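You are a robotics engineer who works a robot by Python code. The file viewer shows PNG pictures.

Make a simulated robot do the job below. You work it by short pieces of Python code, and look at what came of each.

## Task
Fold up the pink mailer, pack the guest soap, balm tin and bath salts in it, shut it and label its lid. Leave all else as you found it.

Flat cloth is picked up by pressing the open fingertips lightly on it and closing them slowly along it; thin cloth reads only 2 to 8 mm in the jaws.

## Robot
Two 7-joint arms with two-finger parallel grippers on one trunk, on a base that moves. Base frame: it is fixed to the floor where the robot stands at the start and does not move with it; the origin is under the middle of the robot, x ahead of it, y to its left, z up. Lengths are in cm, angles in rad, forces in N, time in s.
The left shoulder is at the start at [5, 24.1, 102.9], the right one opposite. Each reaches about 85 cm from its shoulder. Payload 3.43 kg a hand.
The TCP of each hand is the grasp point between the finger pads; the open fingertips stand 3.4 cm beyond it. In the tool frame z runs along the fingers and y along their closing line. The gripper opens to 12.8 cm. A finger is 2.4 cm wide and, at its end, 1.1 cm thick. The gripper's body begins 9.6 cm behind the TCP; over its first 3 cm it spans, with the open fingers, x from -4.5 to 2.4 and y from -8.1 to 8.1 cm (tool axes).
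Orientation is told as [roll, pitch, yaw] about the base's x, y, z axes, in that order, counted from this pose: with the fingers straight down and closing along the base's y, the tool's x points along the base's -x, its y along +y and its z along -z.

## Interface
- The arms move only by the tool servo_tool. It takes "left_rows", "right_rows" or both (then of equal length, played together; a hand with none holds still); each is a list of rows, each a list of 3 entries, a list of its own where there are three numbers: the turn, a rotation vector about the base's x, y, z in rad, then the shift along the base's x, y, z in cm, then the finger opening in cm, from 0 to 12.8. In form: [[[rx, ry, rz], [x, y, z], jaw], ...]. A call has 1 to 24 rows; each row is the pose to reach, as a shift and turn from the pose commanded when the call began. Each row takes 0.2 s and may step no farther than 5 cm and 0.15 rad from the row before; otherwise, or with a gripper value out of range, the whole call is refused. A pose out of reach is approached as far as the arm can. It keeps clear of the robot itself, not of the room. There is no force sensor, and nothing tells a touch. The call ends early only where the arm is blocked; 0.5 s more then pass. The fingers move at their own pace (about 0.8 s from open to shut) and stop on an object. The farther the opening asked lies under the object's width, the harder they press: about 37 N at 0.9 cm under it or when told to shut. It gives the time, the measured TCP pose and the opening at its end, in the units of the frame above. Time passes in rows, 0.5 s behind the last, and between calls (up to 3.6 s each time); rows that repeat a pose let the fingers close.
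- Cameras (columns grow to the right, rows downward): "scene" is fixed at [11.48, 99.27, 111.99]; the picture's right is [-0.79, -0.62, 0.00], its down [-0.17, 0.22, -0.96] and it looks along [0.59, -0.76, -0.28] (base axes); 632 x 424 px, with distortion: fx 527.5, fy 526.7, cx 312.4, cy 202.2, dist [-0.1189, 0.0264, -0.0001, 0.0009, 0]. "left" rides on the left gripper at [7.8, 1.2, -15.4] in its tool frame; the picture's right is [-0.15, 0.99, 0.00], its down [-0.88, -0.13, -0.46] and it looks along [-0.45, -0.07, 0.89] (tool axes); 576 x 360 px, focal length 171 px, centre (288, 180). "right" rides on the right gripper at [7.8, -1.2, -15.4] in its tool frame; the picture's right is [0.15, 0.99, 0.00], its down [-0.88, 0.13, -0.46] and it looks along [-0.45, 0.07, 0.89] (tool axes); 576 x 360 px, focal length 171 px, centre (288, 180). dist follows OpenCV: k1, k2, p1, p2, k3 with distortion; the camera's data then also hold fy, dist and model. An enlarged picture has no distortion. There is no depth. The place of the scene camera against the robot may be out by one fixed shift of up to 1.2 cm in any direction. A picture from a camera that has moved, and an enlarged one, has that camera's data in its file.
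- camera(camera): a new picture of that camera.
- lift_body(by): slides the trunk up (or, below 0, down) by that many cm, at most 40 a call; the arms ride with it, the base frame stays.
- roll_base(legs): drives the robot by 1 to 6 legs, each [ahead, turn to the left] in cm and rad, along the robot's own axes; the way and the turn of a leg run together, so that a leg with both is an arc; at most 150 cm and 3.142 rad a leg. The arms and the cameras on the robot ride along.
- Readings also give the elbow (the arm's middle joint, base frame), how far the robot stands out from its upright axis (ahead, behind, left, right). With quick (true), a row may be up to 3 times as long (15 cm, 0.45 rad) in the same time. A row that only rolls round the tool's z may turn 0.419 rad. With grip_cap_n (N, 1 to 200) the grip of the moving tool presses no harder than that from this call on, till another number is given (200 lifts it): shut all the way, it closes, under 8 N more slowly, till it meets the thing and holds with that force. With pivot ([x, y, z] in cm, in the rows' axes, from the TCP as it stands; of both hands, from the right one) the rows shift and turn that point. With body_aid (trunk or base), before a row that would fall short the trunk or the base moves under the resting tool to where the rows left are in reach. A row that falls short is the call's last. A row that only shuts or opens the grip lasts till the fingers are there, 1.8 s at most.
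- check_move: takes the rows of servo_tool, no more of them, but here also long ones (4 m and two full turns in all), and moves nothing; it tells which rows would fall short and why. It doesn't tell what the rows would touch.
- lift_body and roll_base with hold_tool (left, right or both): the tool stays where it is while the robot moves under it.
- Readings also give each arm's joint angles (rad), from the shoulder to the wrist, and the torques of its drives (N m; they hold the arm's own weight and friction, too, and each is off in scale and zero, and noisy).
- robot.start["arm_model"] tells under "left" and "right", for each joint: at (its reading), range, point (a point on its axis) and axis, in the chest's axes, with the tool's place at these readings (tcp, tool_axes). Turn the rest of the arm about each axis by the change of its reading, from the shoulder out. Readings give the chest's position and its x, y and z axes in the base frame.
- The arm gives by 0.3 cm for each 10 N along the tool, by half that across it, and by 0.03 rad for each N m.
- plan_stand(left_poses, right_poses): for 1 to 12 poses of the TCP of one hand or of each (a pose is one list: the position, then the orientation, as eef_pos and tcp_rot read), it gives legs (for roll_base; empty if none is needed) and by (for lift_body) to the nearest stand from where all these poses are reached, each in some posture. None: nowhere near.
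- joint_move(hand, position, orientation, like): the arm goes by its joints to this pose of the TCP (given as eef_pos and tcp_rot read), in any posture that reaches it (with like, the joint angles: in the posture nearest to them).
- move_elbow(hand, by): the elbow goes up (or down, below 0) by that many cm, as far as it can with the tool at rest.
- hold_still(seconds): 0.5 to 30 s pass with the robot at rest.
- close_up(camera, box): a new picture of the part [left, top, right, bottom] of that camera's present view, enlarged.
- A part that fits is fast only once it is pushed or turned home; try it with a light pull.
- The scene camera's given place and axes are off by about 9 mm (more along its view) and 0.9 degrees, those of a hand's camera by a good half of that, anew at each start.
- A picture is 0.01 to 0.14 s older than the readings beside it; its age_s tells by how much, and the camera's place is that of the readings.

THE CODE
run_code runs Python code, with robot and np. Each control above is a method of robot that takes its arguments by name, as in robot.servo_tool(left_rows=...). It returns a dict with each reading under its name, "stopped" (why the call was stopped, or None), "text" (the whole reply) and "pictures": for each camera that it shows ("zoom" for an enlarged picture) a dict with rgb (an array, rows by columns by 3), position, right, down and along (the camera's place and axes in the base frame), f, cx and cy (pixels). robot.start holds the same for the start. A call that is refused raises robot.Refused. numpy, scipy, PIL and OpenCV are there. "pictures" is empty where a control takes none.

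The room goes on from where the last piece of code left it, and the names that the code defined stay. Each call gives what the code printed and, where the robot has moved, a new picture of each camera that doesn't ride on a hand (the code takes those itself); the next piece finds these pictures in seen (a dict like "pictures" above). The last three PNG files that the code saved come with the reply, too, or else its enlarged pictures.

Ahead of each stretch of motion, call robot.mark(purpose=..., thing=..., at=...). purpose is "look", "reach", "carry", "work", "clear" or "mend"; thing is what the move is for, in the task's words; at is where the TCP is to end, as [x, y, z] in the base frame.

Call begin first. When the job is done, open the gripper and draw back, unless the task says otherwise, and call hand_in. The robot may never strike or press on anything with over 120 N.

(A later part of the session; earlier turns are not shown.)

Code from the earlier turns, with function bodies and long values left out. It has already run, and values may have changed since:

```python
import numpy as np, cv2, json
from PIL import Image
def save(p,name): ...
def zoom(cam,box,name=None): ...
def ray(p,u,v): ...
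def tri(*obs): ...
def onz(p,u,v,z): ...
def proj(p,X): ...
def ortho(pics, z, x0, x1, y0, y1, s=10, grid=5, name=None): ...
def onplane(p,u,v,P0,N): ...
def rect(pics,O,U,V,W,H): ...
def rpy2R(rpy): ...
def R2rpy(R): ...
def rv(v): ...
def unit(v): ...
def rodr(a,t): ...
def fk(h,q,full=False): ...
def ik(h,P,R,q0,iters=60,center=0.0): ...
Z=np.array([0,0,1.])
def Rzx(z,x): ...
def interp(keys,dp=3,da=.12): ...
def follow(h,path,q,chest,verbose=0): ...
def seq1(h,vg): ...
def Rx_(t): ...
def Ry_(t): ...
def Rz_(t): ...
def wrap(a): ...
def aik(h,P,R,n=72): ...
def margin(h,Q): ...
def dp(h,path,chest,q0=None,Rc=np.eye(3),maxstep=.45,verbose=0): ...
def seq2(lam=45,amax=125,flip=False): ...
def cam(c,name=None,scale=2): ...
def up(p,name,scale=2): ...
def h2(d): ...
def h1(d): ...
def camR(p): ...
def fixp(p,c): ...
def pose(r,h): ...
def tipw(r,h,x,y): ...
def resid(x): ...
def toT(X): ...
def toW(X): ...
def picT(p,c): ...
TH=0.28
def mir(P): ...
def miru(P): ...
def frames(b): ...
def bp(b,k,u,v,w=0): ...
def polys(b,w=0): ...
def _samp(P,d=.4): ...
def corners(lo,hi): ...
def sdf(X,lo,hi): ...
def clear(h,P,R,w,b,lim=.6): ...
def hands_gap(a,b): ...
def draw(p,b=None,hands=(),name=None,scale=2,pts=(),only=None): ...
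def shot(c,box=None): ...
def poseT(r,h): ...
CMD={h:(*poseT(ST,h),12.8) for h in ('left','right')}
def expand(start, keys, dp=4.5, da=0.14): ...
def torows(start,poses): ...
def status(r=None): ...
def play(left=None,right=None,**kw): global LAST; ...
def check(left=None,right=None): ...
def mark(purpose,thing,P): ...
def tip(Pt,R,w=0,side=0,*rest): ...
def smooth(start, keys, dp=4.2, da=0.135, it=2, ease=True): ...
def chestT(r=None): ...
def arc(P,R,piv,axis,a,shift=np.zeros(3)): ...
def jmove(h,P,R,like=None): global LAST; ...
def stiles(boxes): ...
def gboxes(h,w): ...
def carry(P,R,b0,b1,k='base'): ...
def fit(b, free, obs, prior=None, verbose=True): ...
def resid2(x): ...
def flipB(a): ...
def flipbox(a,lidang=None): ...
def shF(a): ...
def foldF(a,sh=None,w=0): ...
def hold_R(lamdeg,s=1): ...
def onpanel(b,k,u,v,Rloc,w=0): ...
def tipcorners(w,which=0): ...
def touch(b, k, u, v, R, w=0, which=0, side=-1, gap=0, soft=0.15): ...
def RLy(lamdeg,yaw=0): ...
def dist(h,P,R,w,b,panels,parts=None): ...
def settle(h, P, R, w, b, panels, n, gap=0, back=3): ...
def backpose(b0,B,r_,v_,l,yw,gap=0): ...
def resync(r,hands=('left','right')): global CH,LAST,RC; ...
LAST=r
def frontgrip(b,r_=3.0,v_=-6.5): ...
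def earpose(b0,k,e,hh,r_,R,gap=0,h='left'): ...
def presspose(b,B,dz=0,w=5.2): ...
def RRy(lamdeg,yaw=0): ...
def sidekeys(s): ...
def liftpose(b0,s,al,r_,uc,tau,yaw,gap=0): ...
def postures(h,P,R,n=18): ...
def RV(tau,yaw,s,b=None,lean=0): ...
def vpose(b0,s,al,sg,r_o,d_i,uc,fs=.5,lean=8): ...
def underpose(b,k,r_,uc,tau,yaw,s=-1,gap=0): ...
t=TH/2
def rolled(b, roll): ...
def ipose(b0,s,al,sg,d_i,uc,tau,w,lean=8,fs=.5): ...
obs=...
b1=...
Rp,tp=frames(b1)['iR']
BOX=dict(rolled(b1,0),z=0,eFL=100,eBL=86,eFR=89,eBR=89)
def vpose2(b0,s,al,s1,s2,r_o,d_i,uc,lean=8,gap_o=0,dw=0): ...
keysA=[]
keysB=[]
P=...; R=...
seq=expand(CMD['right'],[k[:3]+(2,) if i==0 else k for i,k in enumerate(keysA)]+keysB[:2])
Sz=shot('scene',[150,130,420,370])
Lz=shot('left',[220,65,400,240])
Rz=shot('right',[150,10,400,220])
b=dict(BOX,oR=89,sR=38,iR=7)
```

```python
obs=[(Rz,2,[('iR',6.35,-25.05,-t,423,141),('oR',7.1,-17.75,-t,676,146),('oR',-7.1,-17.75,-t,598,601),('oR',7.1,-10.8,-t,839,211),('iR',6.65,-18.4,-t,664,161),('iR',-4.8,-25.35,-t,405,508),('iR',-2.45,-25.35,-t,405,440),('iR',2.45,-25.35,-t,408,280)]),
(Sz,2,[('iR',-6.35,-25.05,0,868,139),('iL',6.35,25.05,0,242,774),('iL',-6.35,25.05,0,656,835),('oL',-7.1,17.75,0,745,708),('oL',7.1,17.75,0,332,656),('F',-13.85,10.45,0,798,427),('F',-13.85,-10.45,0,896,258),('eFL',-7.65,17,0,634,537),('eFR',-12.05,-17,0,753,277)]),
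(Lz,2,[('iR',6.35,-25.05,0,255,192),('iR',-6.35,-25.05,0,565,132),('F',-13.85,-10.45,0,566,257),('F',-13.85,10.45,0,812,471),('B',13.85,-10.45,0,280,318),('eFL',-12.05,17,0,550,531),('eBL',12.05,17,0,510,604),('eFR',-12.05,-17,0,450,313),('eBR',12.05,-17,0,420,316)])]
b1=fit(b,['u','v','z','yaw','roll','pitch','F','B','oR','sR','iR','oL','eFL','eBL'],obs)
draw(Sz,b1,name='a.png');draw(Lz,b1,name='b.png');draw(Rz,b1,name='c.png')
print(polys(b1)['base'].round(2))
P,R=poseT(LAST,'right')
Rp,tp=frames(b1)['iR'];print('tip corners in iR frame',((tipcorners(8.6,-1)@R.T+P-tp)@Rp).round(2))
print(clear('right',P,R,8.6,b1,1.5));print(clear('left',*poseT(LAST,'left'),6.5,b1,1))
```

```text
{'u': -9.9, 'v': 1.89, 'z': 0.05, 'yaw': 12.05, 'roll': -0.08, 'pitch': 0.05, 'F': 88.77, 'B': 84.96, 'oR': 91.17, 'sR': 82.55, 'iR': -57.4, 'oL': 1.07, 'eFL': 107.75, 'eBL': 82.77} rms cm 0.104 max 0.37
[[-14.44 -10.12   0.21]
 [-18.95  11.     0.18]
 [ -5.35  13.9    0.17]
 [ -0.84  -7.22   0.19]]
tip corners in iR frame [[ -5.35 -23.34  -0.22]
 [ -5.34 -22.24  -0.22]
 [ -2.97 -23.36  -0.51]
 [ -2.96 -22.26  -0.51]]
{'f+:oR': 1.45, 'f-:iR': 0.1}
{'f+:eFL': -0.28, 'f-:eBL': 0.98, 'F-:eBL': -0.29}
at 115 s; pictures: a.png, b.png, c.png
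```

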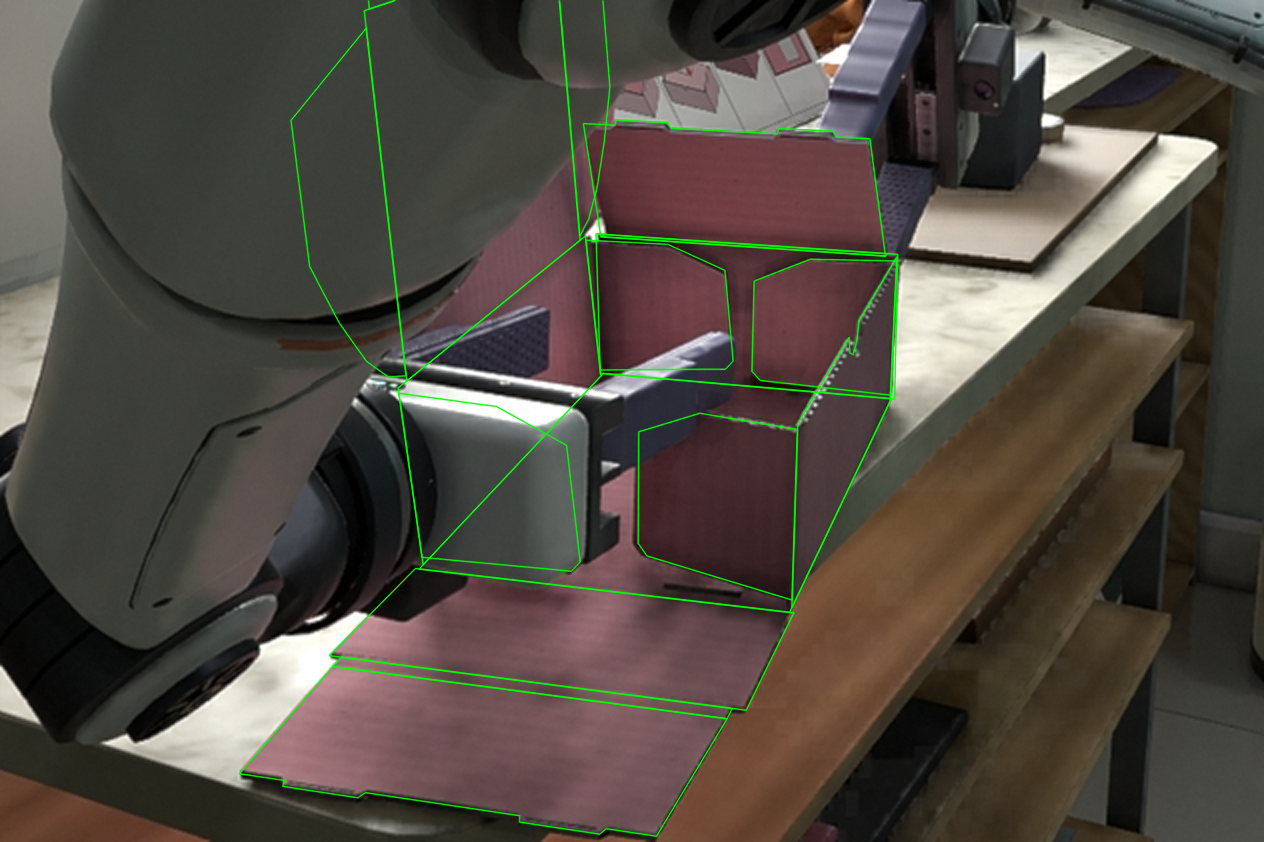

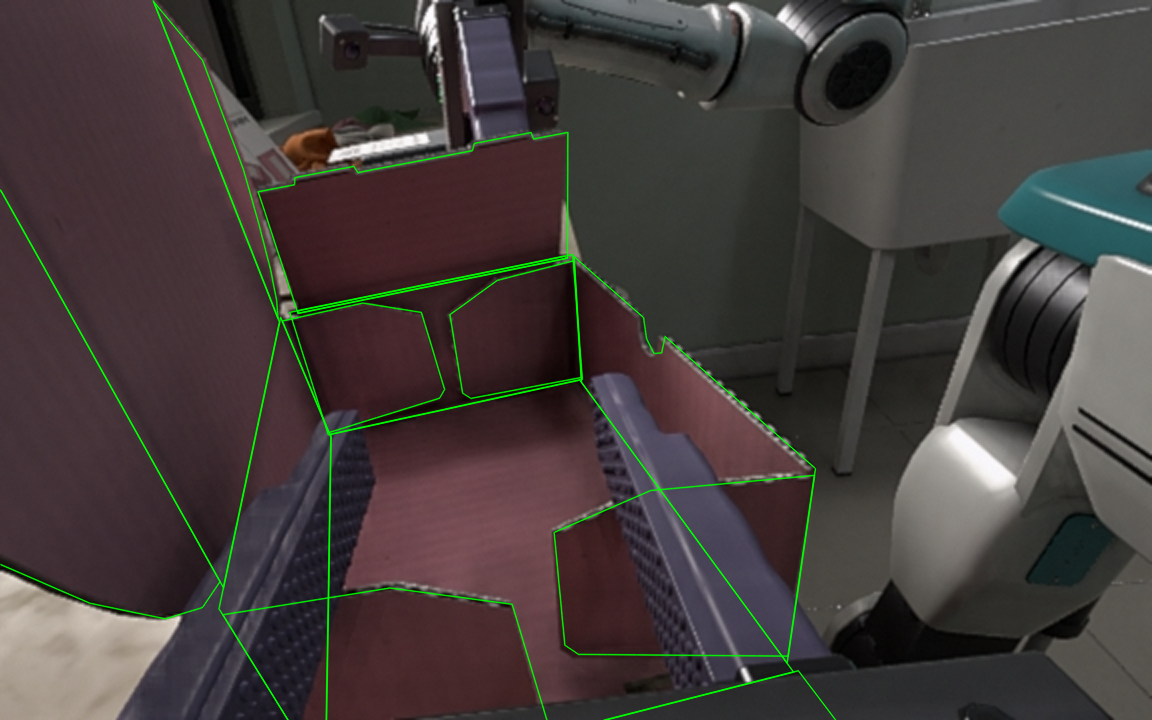

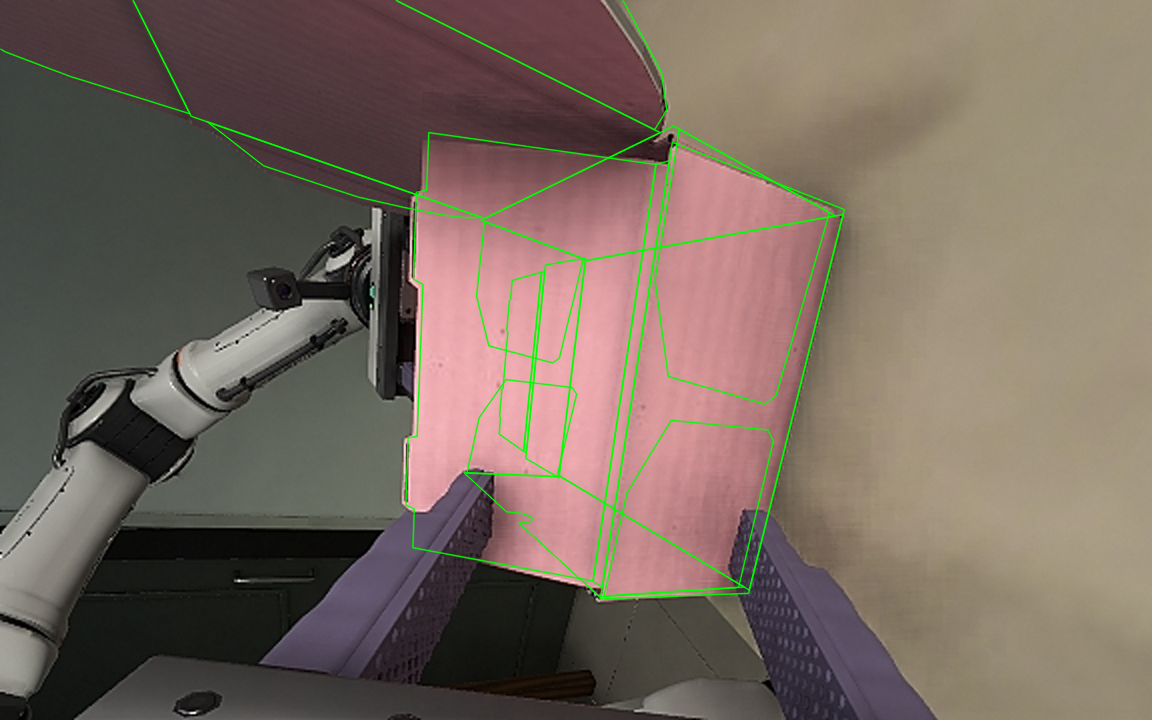

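```python
b1=fit(dict(b,iR=2,z=0,roll=0,pitch=0,oL=0),['u','v','yaw','F','B','oR','sR','eFL','eBL'],obs)
BOX=dict(b1)
P,R=poseT(LAST,'right')
Rp,tp=frames(b1)['iR'];print('tip corners in iR frame',((tipcorners(8.6,-1)@R.T+P-tp)@Rp).round(2))
keysB=[]
for al,s1,s2,r_o,d,g in [(90,40,3,3.1,3.65,.7),(89.5,53,5,3.2,3.5,.5),(89,66,8,3.3,3.4,.4),(89,78,12,3.3,3.35,.3),(89,84,24,3.3,3.35,.2),(89,86,40,3.3,3.4,.1)]:
    P,R,w,tau,b=vpose2(BOX,-1,al,s1,s2,r_o,d,-4.2,8,g);keysB.append((P,R,w,1));print(al,s1,s2,P.round(2),round(w,2),round(tau),clear('right',P,R,w,b,.7),polys(b)['iR'][:,2].min().round(2))
print(CMD['right'][0].round(2))
sr=expand(CMD['right'],keysB);check(right=sr)
```

```text
{'u': -9.86, 'v': 1.73, 'yaw': 11.93, 'F': 88.77, 'B': 84.83, 'oR': 91.89, 'sR': 29.46, 'eFL': 107.01, 'eBL': 81.5} rms cm 0.128 max 0.43
tip corners in iR frame [[ -5.32 -23.14  -0.27]
 [ -5.32 -22.05  -0.13]
 [ -2.94 -23.12  -0.56]
 [ -2.93 -22.03  -0.42]]
90 40 3 [-11.79 -11.77   8.33] 7.99 27 {'f+:oR': 0.56, 'f-:iR': -0.1} 7.59
89.5 53 5 [-11.89 -11.26   8.24] 7.34 33 {'f+:oR': 0.4, 'f-:iR': -0.05} 7.49
89 66 8 [-11.99 -10.81   8.13] 6.63 40 {'f+:eFR': 0.66, 'f+:oR': 0.32, 'f-:iR': -0.02} 7.36
89 78 12 [-12.08 -10.39   7.91] 5.92 47 {'f+:eFR': 0.57, 'f+:oR': 0.24, 'f-:iR': -0.05} 7.24
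89 84 24 [-12.15 -10.03   7.64] 5.07 55 {'f+:eFR': 0.49, 'f+:oR': 0.17, 'f-:iR': -0.03} 5.14
89 86 40 [-12.21  -9.78   7.37] 4.14 63 {'f+:eFR': 0.41, 'f+:oR': 0.1, 'f-:iR': 0.01} 3.16
[-11.5  -12.26   8.37]
right 6 rows: every row is in reach
at 115 s; pictures: scene
```

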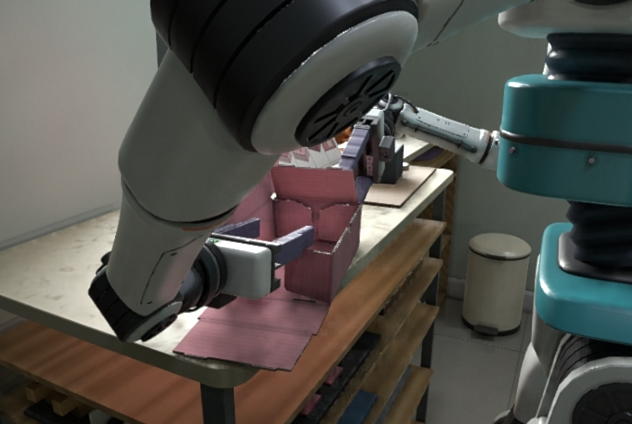

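```python
def lead(seq,k=1):
    W=[s[2] for s in seq];W=W[k:]+[W[-1]]*k
    return [(s[0],s[1],w) for s,w in zip(seq,W)]
sr=expand(CMD['right'],[k[:3]+(2,) for k in keysB])
print([round(s[2],2) for s in sr])
sr=[CMD['right'][:2]+(sr[0][2]-.02,)]+lead(sr)
Pl,Rl,wl=CMD['left'];sl=[(Pl-Z*.25,Rl,wl)]
mark('work','pink mailer, right inner wall',sr[-1][0])
print(play(sl,sr));status()
Sz=shot('scene',[150,130,420,370]);Lz=shot('left',[220,65,400,240]);Rz=shot('right',[150,10,420,240])
draw(Sz,b,name='a.png');draw(Lz,b,name='b.png');draw(Rz,b,name='c.png')
```

```text
[8.28, 7.99, 7.66, 7.34, 6.98, 6.63, 6.27, 5.92, 5.49, 5.07, 4.6, 4.14]
True
left P [-10.85  11.2    7.73] err [0.18 0.15 0.33] [-0.005 -0.002  0.003] w 6.53 q [ 0.97  1.08 -1.78  1.49  0.05  1.08 -2.37] m 0.63
right P [-12.25  -9.53   7.51] err [-0.04  0.25  0.14] [ 0.005 -0.001 -0.006] w 3.9 q [ 0.36  0.32 -0.58  2.1  -2.3   1.74  0.78] m 0.26
at 118 s; pictures: scene, a.png, b.png, c.png
```

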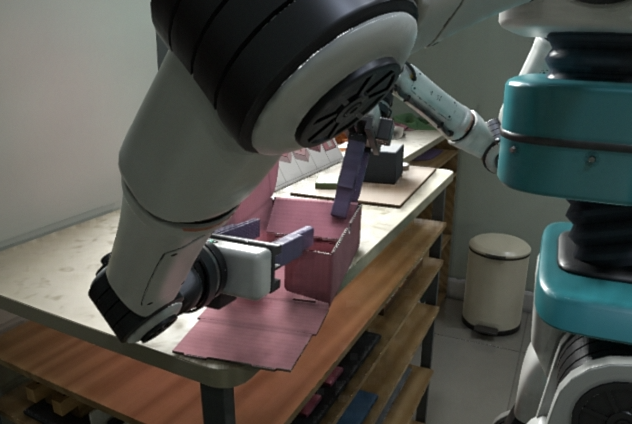

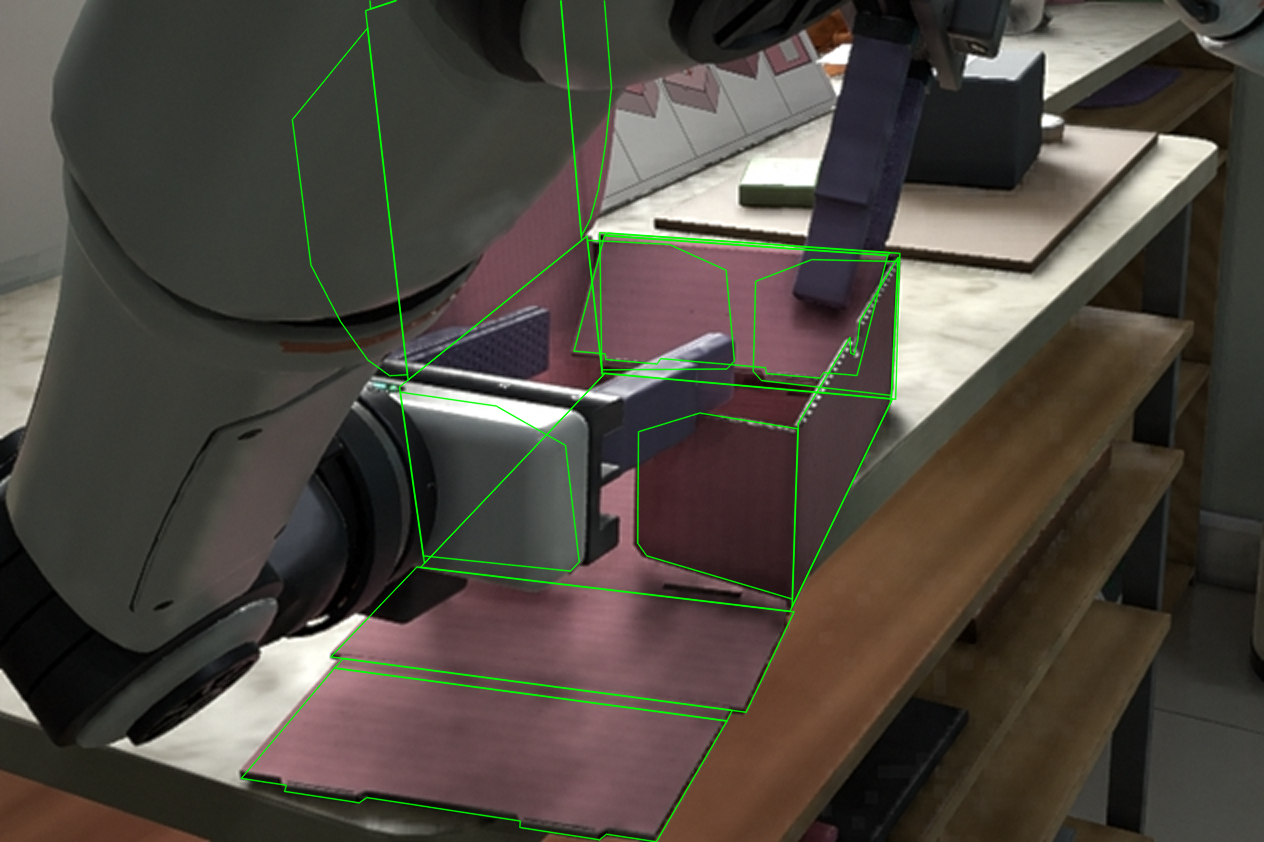

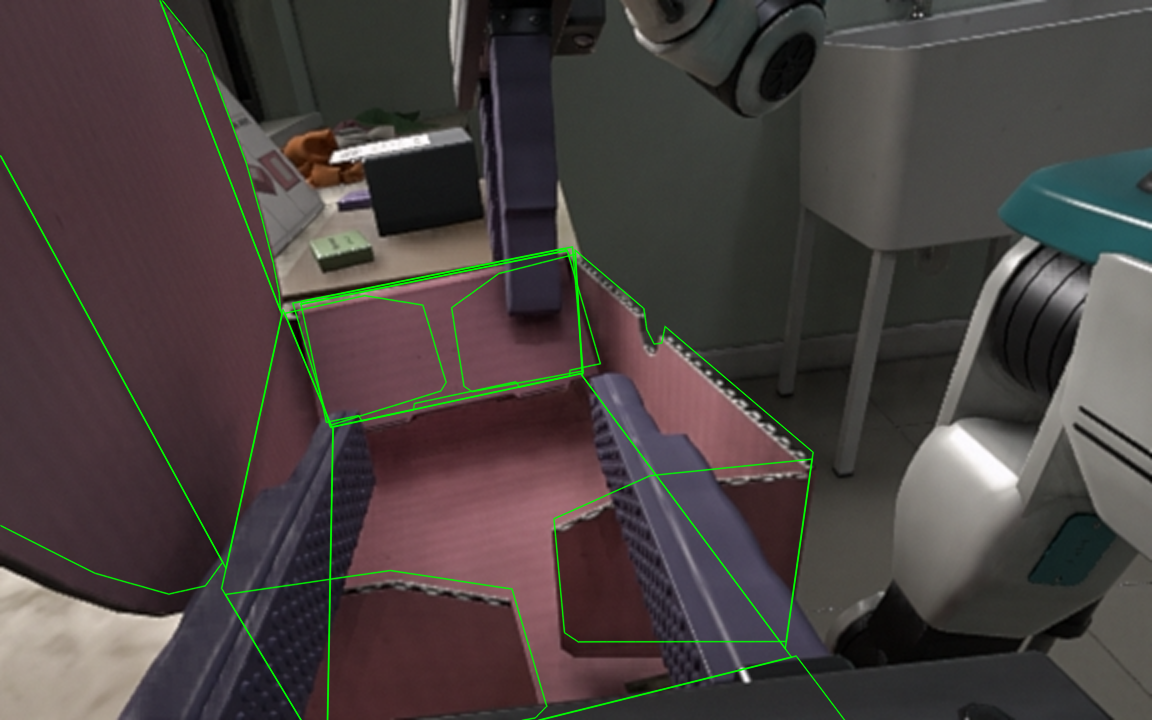

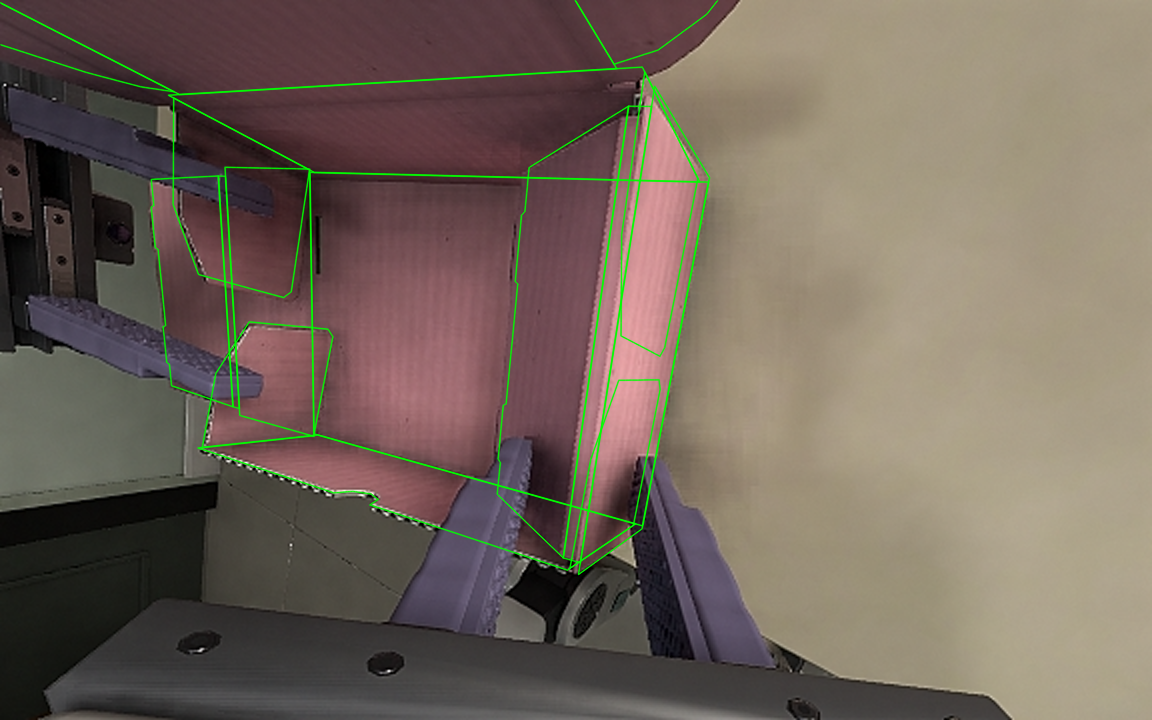

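```python
keysC=[]
for al,s1,s2,r_o,d,g in [(89.5,86,58,3.3,3.45,0),(90,86,72,3.3,3.5,0),(90,86,84,3.25,3.6,0),(90,90,90,3.2,3.75,0)]:
    P,R,w,tau,b=vpose2(BOX,-1,al,s1,s2,r_o,d,-4.2,8,g);keysC.append((P+np.array([0,-.1,0]),R,w,2));print(al,s1,s2,P.round(2),round(w,2),round(tau),{k:v for k,v in clear('right',P,R,w,b,.7).items() if k[-1]!='R'})
sr=expand(CMD['right'],keysC)
sr=sr[:-1]+[sr[-1][:2]+(.9,),sr[-1][:2]+(.2,)]
print([round(s[2],2) for s in sr]);check(right=sr)
```

```text
89.5 86 58 [-12.24  -9.62   7.13] 3.09 71 {}
90 86 72 [-12.25  -9.57   6.98] 2.29 77 {}
90 86 84 [-12.23  -9.65   6.83] 1.57 82 {}
90 90 90 [-12.27  -9.49   6.71] 0.93 90 {}
[3.61, 3.09, 2.69, 2.29, 1.93, 1.57, 1.25, 0.9, 0.2]
right 9 rows: every row is in reach
at 118 s; pictures: scene
```

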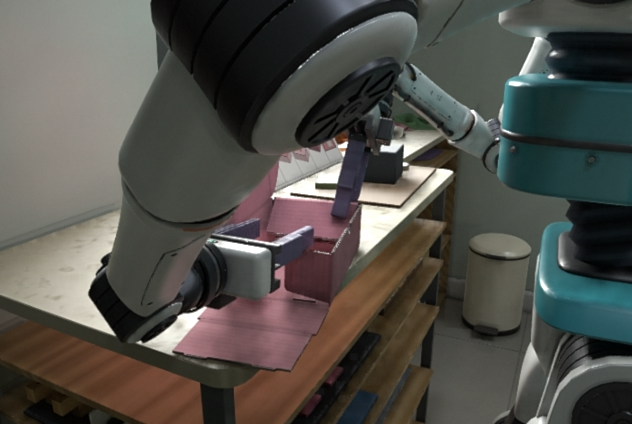

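```python
mark('work','pink mailer, right inner wall',sr[-1][0])
print(play(right=sr));status();print(LAST['text'][:600])
Sz=shot('scene',[230,170,390,320]);Lz=shot('left',[250,110,350,190]);Rz=shot('right',[150,10,420,240])
draw(Sz,None,name='a.png');draw(Lz,None,name='b.png');draw(Rz,b,name='c.png')
```

```text
True
left P [-10.88  11.19   7.73] err [0.16 0.13 0.33] [-0.005 -0.002  0.003] w 6.53 q [ 0.97  1.08 -1.78  1.49  0.05  1.08 -2.37] m 0.64
right P [-12.49  -9.14   7.31] err [-0.22  0.45  0.6 ] [ 0.034 -0.002 -0.003] w 1.8 q [ 0.78  0.3  -1.11  2.02 -2.35  1.91  1.17] m 0.10
t: 119.9
left_eef_pos: [53.02, 55.39, 89.73]
left_tcp_rot: [-0.021, 1.471, 1.782]
left_width: 6.53
left_joint angles: [0.974, 1.08, -1.777, 1.492, 0.047, 1.082, -2.365]
left_joint torques: [5.99, 4.94, 2.37, -0.3, -0.74, -0.54, 0.11]
left_elbow: [26.45, 83.92, 112.91]
right_eef_pos: [55.28, 35.13, 89.31]
right_tcp_rot: [-0.033, 0.148, -2.751]
right_width: 1.8
right_joint angles: [0.785, 0.298, -1.114, 2.023, -2.353, 1.908, 1.169]
right_joint torques: [7.26, 6.19, 2.37, 1.14, -0.79, 2.54, -0.06]
right_elbow: [52.18, 5.36, 101.7]
right joints allow a turn about the tool's z of: [1.92, -4.538]
tr
at 120 s; pictures: scene, a.png, b.png, c.png
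```

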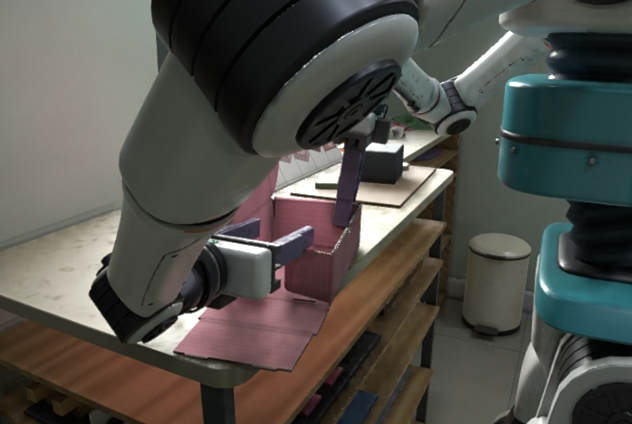

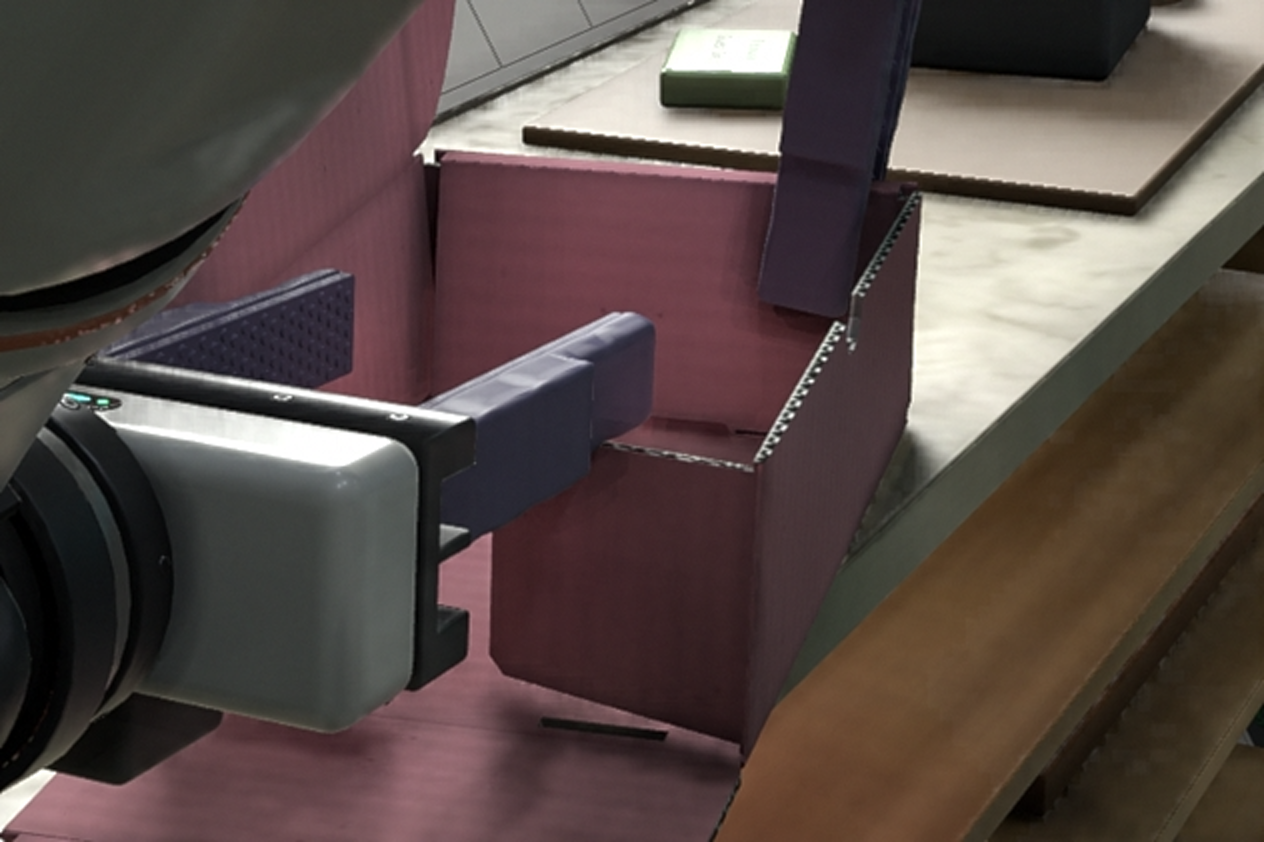

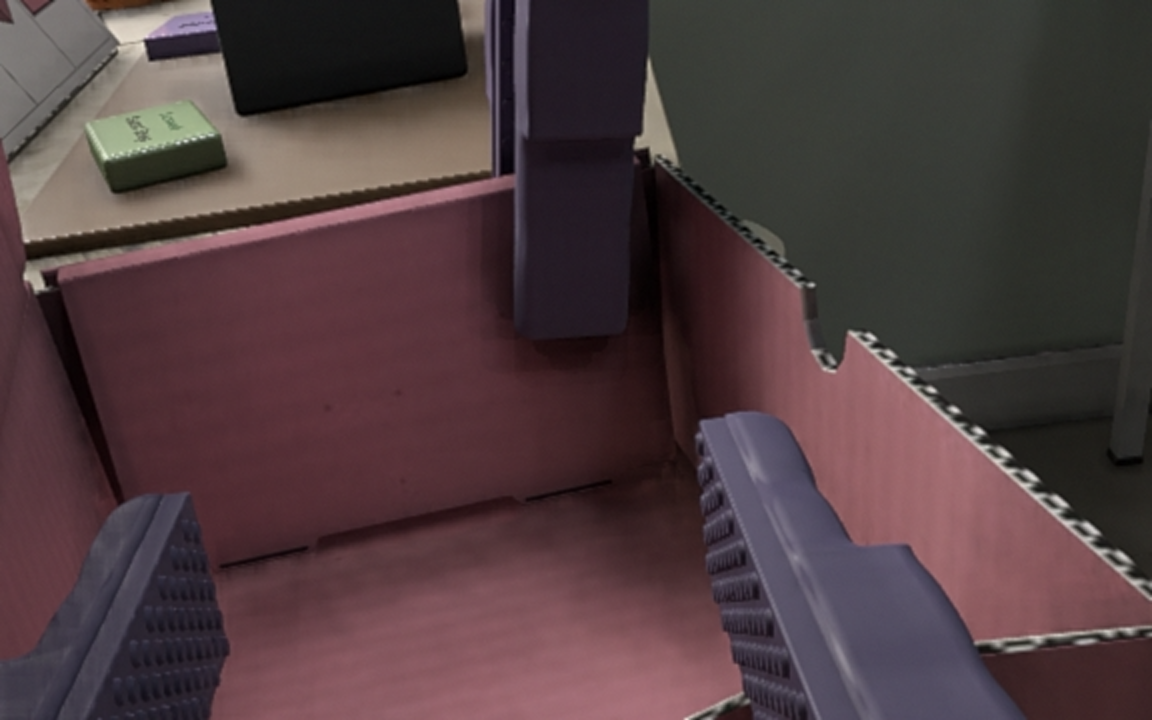

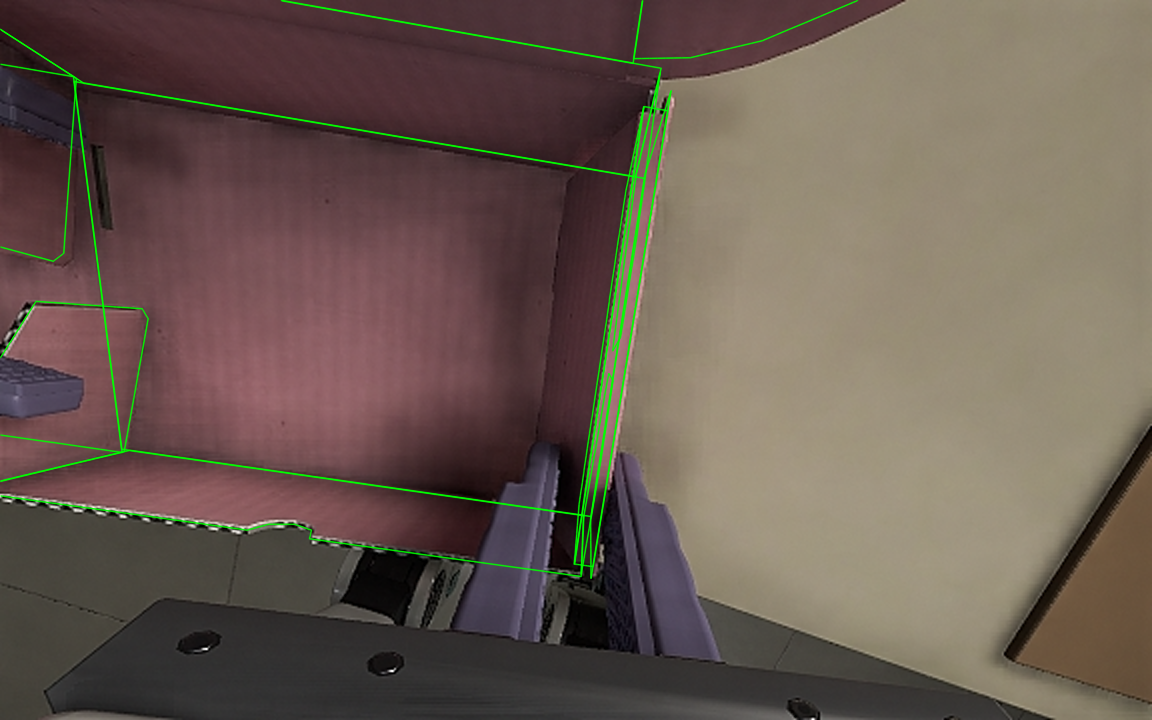

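```python
Sz2=shot('scene',[262,188,322,232]);Rz2=shot('right',[255,20,345,90]);Rz3=shot('right',[250,130,340,215])
draw(Sz2,None,name='a.png');draw(Rz2,None,name='b.png');draw(Rz3,None,name='c.png')
```

```text
at 120 s; pictures: a.png, b.png, c.png
```

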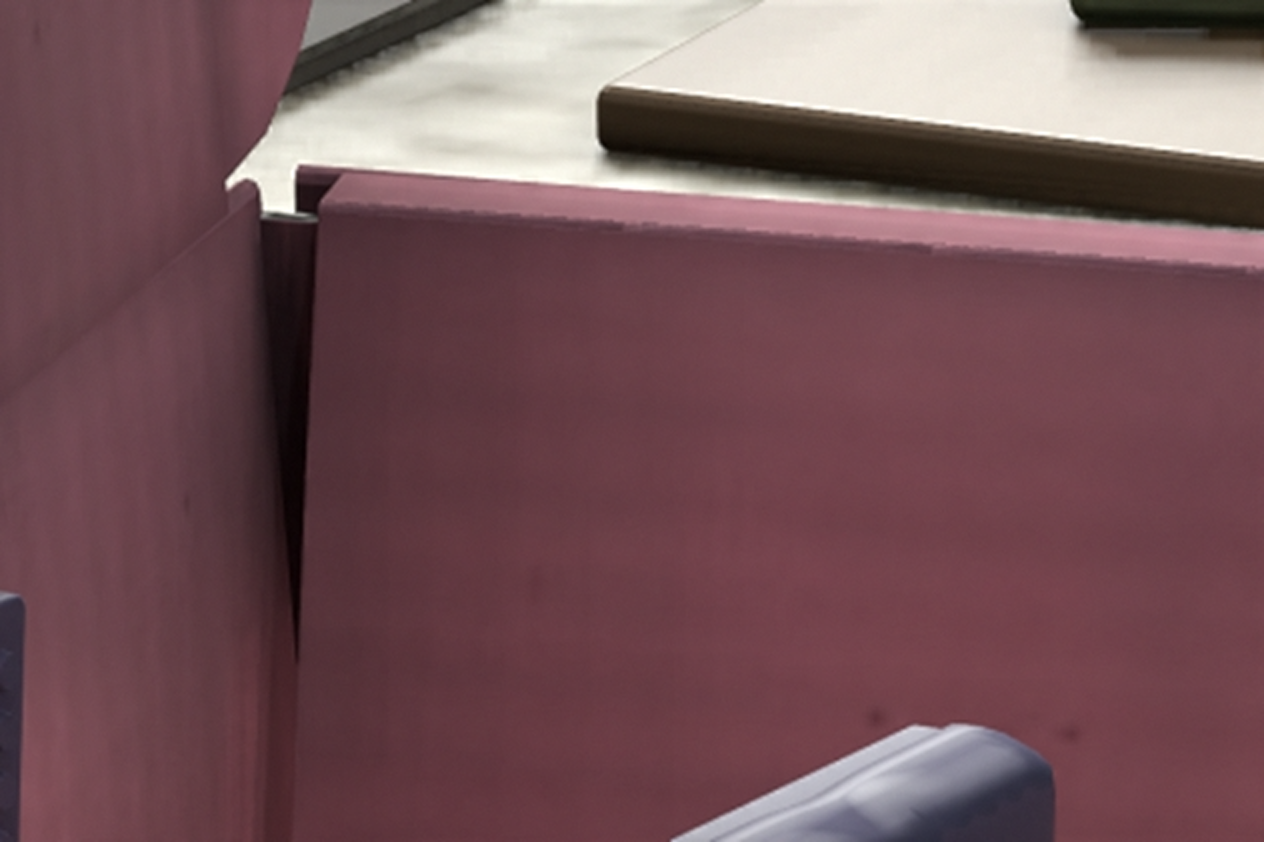

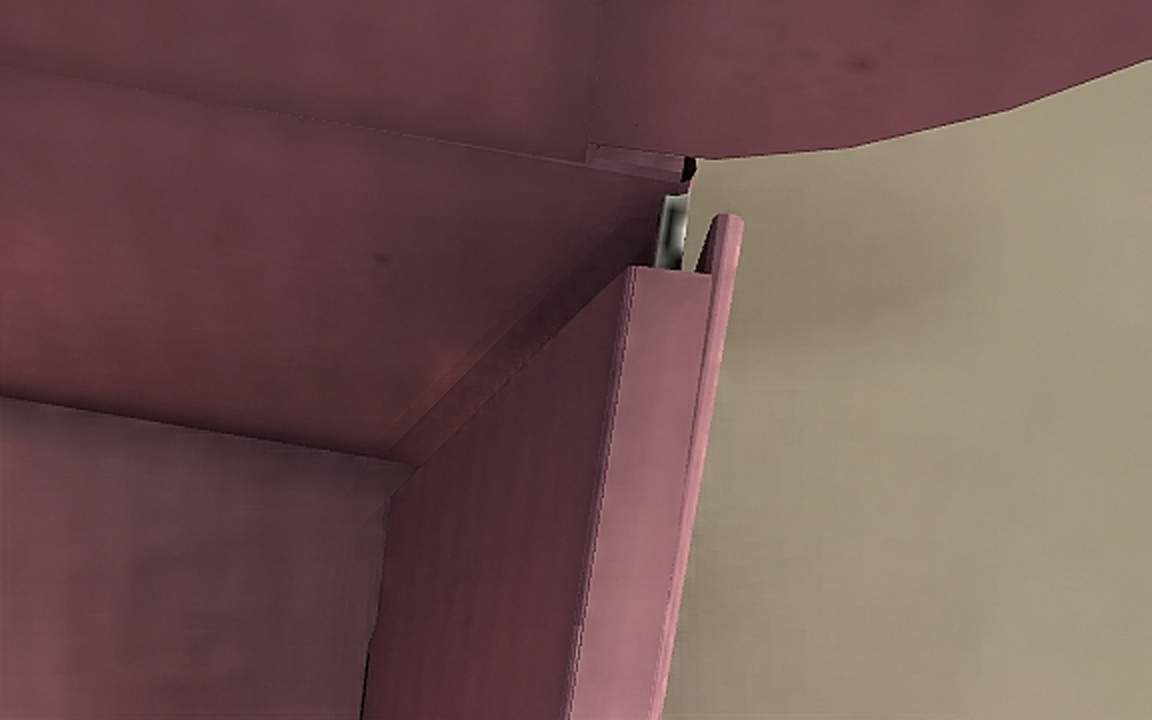

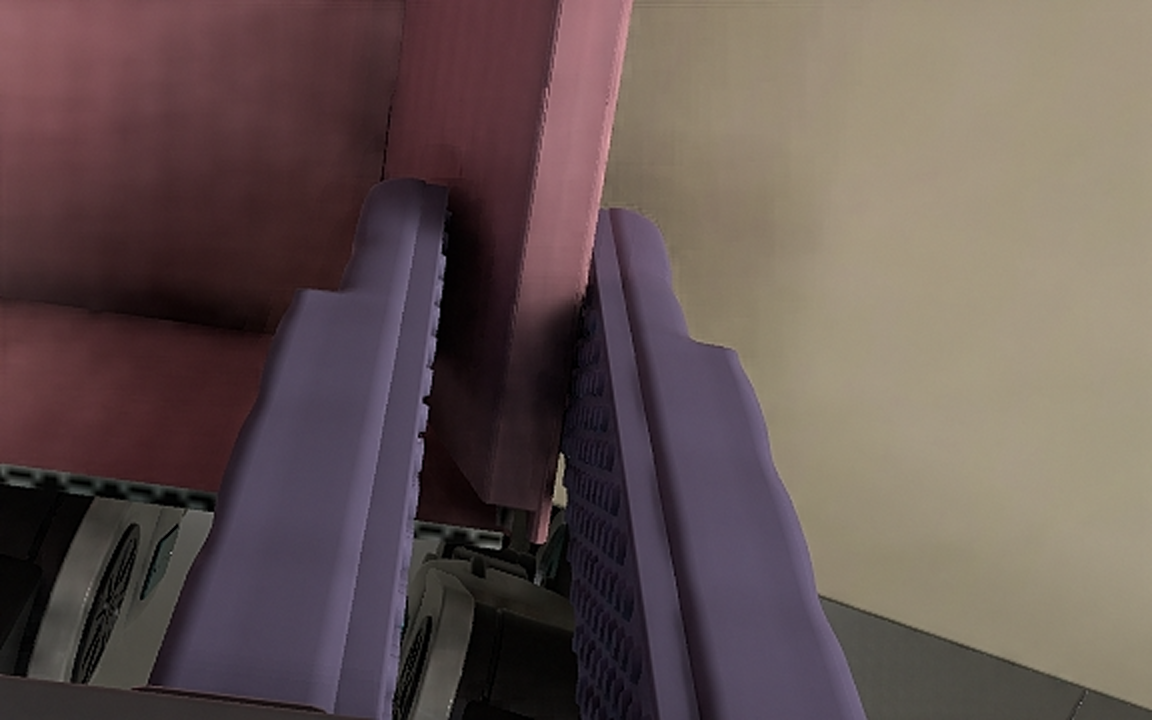

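```python
P,R=poseT(LAST,'right');Rb,tb=frames(BOX)['base']
print('tip in box',((P+3.4*R[:,2]-tb)@Rb).round(2), 'O pad', ((P+3.4*R[:,2]+.9*R[:,1]-tb)@Rb).round(2))
def pinch(b,s,w,ztip,uc,tau=90,lean=8,go=0,dv=0):
    # outer pad at the outer wall's face (+go), fingertips at height ztip
    Rb,tb=frames(b)['base'];R=RV(tau,0,s,b,lean)
    Pt=Rb@np.array([uc,s*(10.8+TH/2+go-w/2+dv),0])+tb;Pt[2]=ztip
    return Pt-3.4*R[:,2],R,w
k=[pinch(BOX,-1,2.9,3.75,-4.3,88,go=.1)+(2,),pinch(BOX,-1,3.2,2.7,-4.2,90,go=.15)+(1,),pinch(BOX,-1,3.2,1.75,-4.1,91,go=.15)+(2,),
   pinch(BOX,-1,2.6,1.75,-4.1,91)+(1,),pinch(BOX,-1,2.0,1.8,-4.1,90)+(1,),pinch(BOX,-1,1.4,1.85,-4.1,89)+(1,),pinch(BOX,-1,.93,1.85,-4.1,89)[:2]+(.6,1),pinch(BOX,-1,.93,1.85,-4.1,89)[:2]+(.1,1)]
for x in k:print(x[0].round(2),x[2],{a:v for a,v in clear('right',*x[:3],BOX,.9).items() if a[-1]!='R'})
sr=expand(CMD['right'],k);check(right=sr)
```

```text
tip in box [-4.31 -9.98  3.81] O pad [ -4.32 -10.88   3.78]
[-12.53  -8.75   7.11] 2.9 {}
[-12.47  -8.52   6.07] 3.2 {'F-:F': 0.83}
[-12.39  -8.44   5.12] 3.2 {'F-:F': 0.79}
[-12.36  -8.59   5.12] 2.6 {'F+:F': 0.88, 'F-:F': 0.79}
[-12.28  -8.94   5.17] 2.0 {'F-:F': 0.8}
[-12.21  -9.29   5.22] 1.4 {'F-:F': 0.81}
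[-12.16  -9.52   5.22] 0.6 {'F+:F': 0.89, 'F-:F': 0.81}
[-12.16  -9.52   5.22] 0.1 {'F+:F': 0.82, 'F-:F': 0.81}
right 10 rows: every row is in reach
at 120 s; pictures: scene
```

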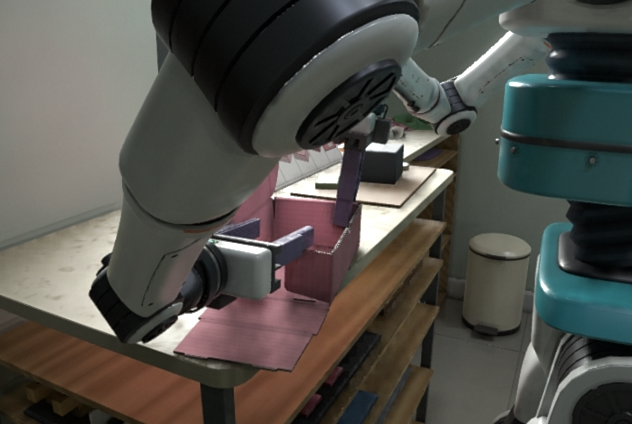

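```python
s0=(CMD['right'][0]+np.array([-.1,.3,.4]),k[0][1],2.9)
sr=[s0]+lead(expand(s0,k))
print([round(s[2],2) for s in sr])
mark('mend','pink mailer, right inner wall tabs',sr[-1][0])
print(play(right=sr));status()
Sz=shot('scene',[230,170,390,320]);Lz=shot('left',[250,110,350,190]);Rz=shot('right',[220,0,380,220])
draw(Sz,None,name='a.png');draw(Lz,None,name='b.png');draw(Rz,None,name='c.png')
```

```text
[2.9, 2.9, 3.2, 3.2, 3.2, 2.6, 2.0, 1.4, 0.6, 0.1, 0.1]
True
left P [-10.85  11.2    7.71] err [0.18 0.15 0.31] [-0.004 -0.003  0.002] w 6.53 q [ 0.97  1.08 -1.78  1.49  0.05  1.08 -2.37] m 0.63
right P [-12.12  -9.26   5.54] err [0.04 0.26 0.32] [-0.002 -0.002  0.001] w 0.88 q [ 0.96  0.37 -1.33  1.99 -2.24  1.73  1.28] m 0.28
at 122 s; pictures: scene, a.png, b.png, c.png
```

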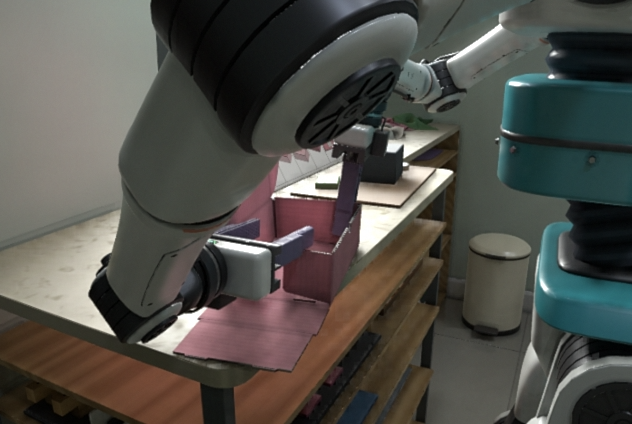

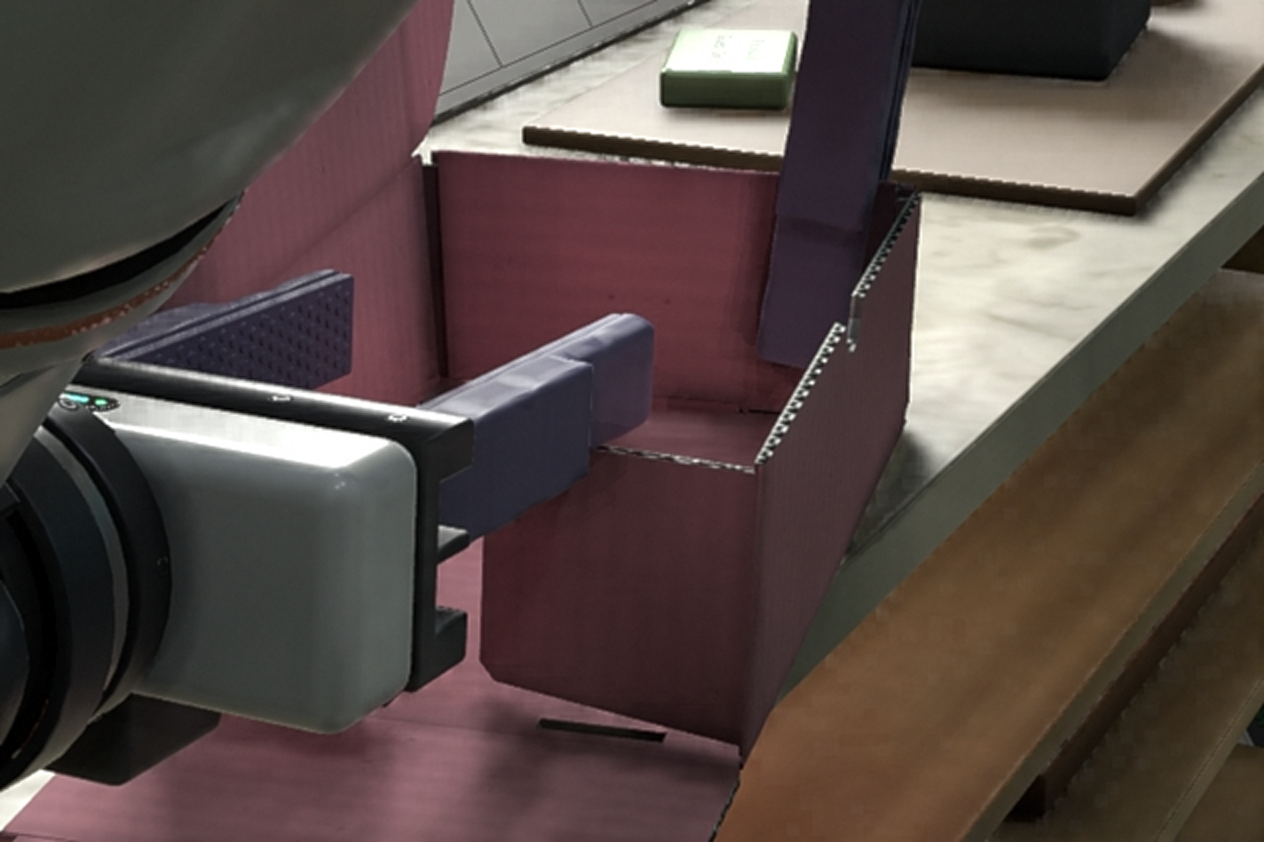

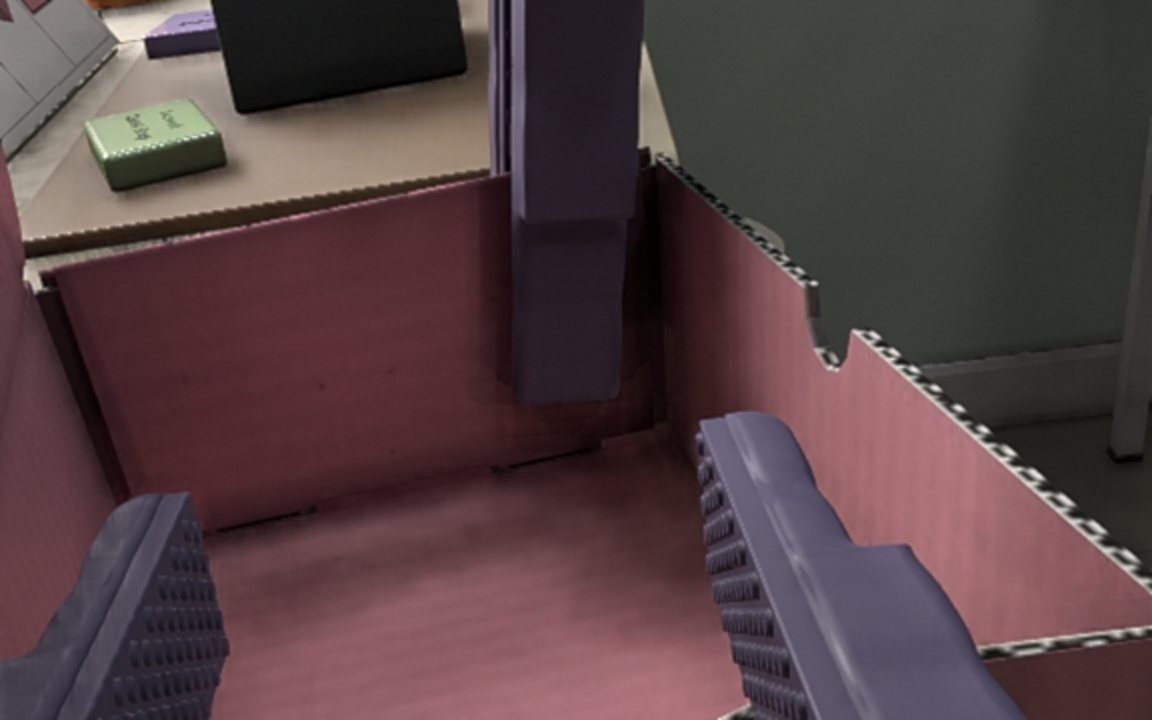

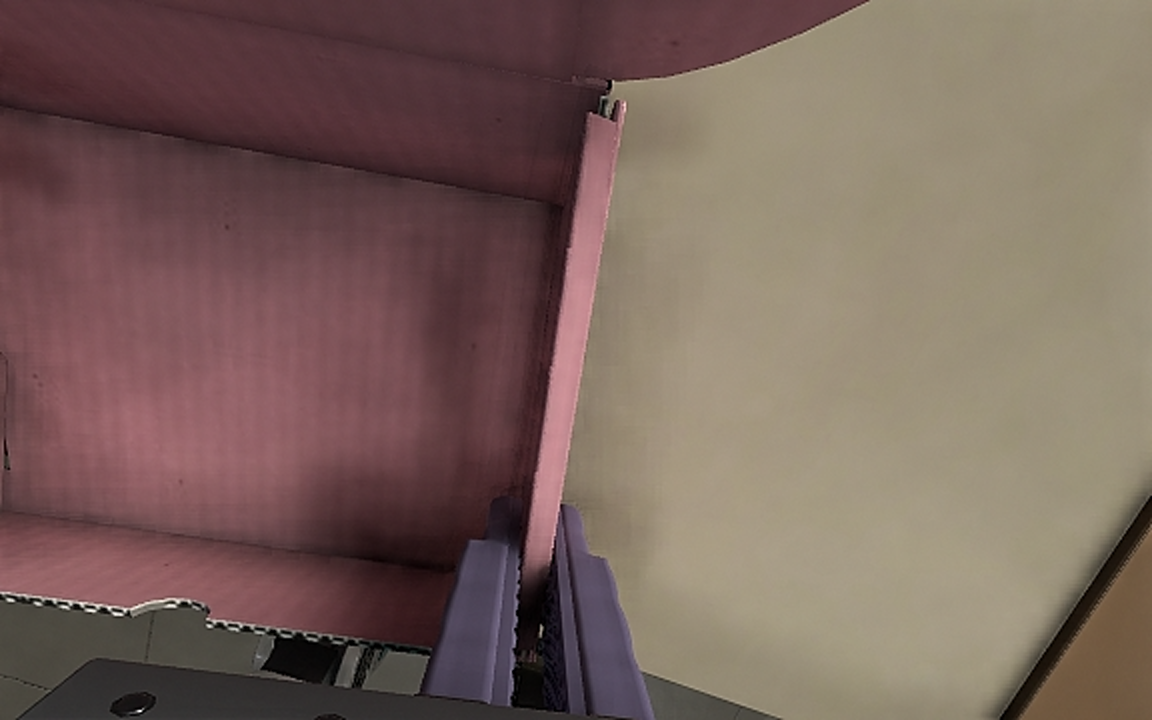

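```python
Lz=shot('left',[262,148,318,176]);Sz2=shot('scene',[300,225,360,265]);Rz2=shot('right',[275,10,335,60])
def gam(im,g=.55):return (255*(im/255.)**g).astype(np.uint8)
Image.fromarray(gam(draw(Lz))).save('a.png');Image.fromarray(gam(draw(Sz2))).save('b.png');draw(Rz2,None,name='c.png');print(LAST['text'][600:])
```

```text
unk travel left (down, up): [-39.3, 0.8]
robot x, y, heading: [19.2, 30.68, 0.208]
stands out: [44.6, 28.0, 56.7, 39.4]
chest position: [19.03, 30.53, 122.26]
chest axes: [[0.9781, 0.208, 0.001], [-0.208, 0.9781, -0.0002], [-0.001, 0.0, 1.0]]
at 122 s; pictures: a.png, b.png, c.png
```

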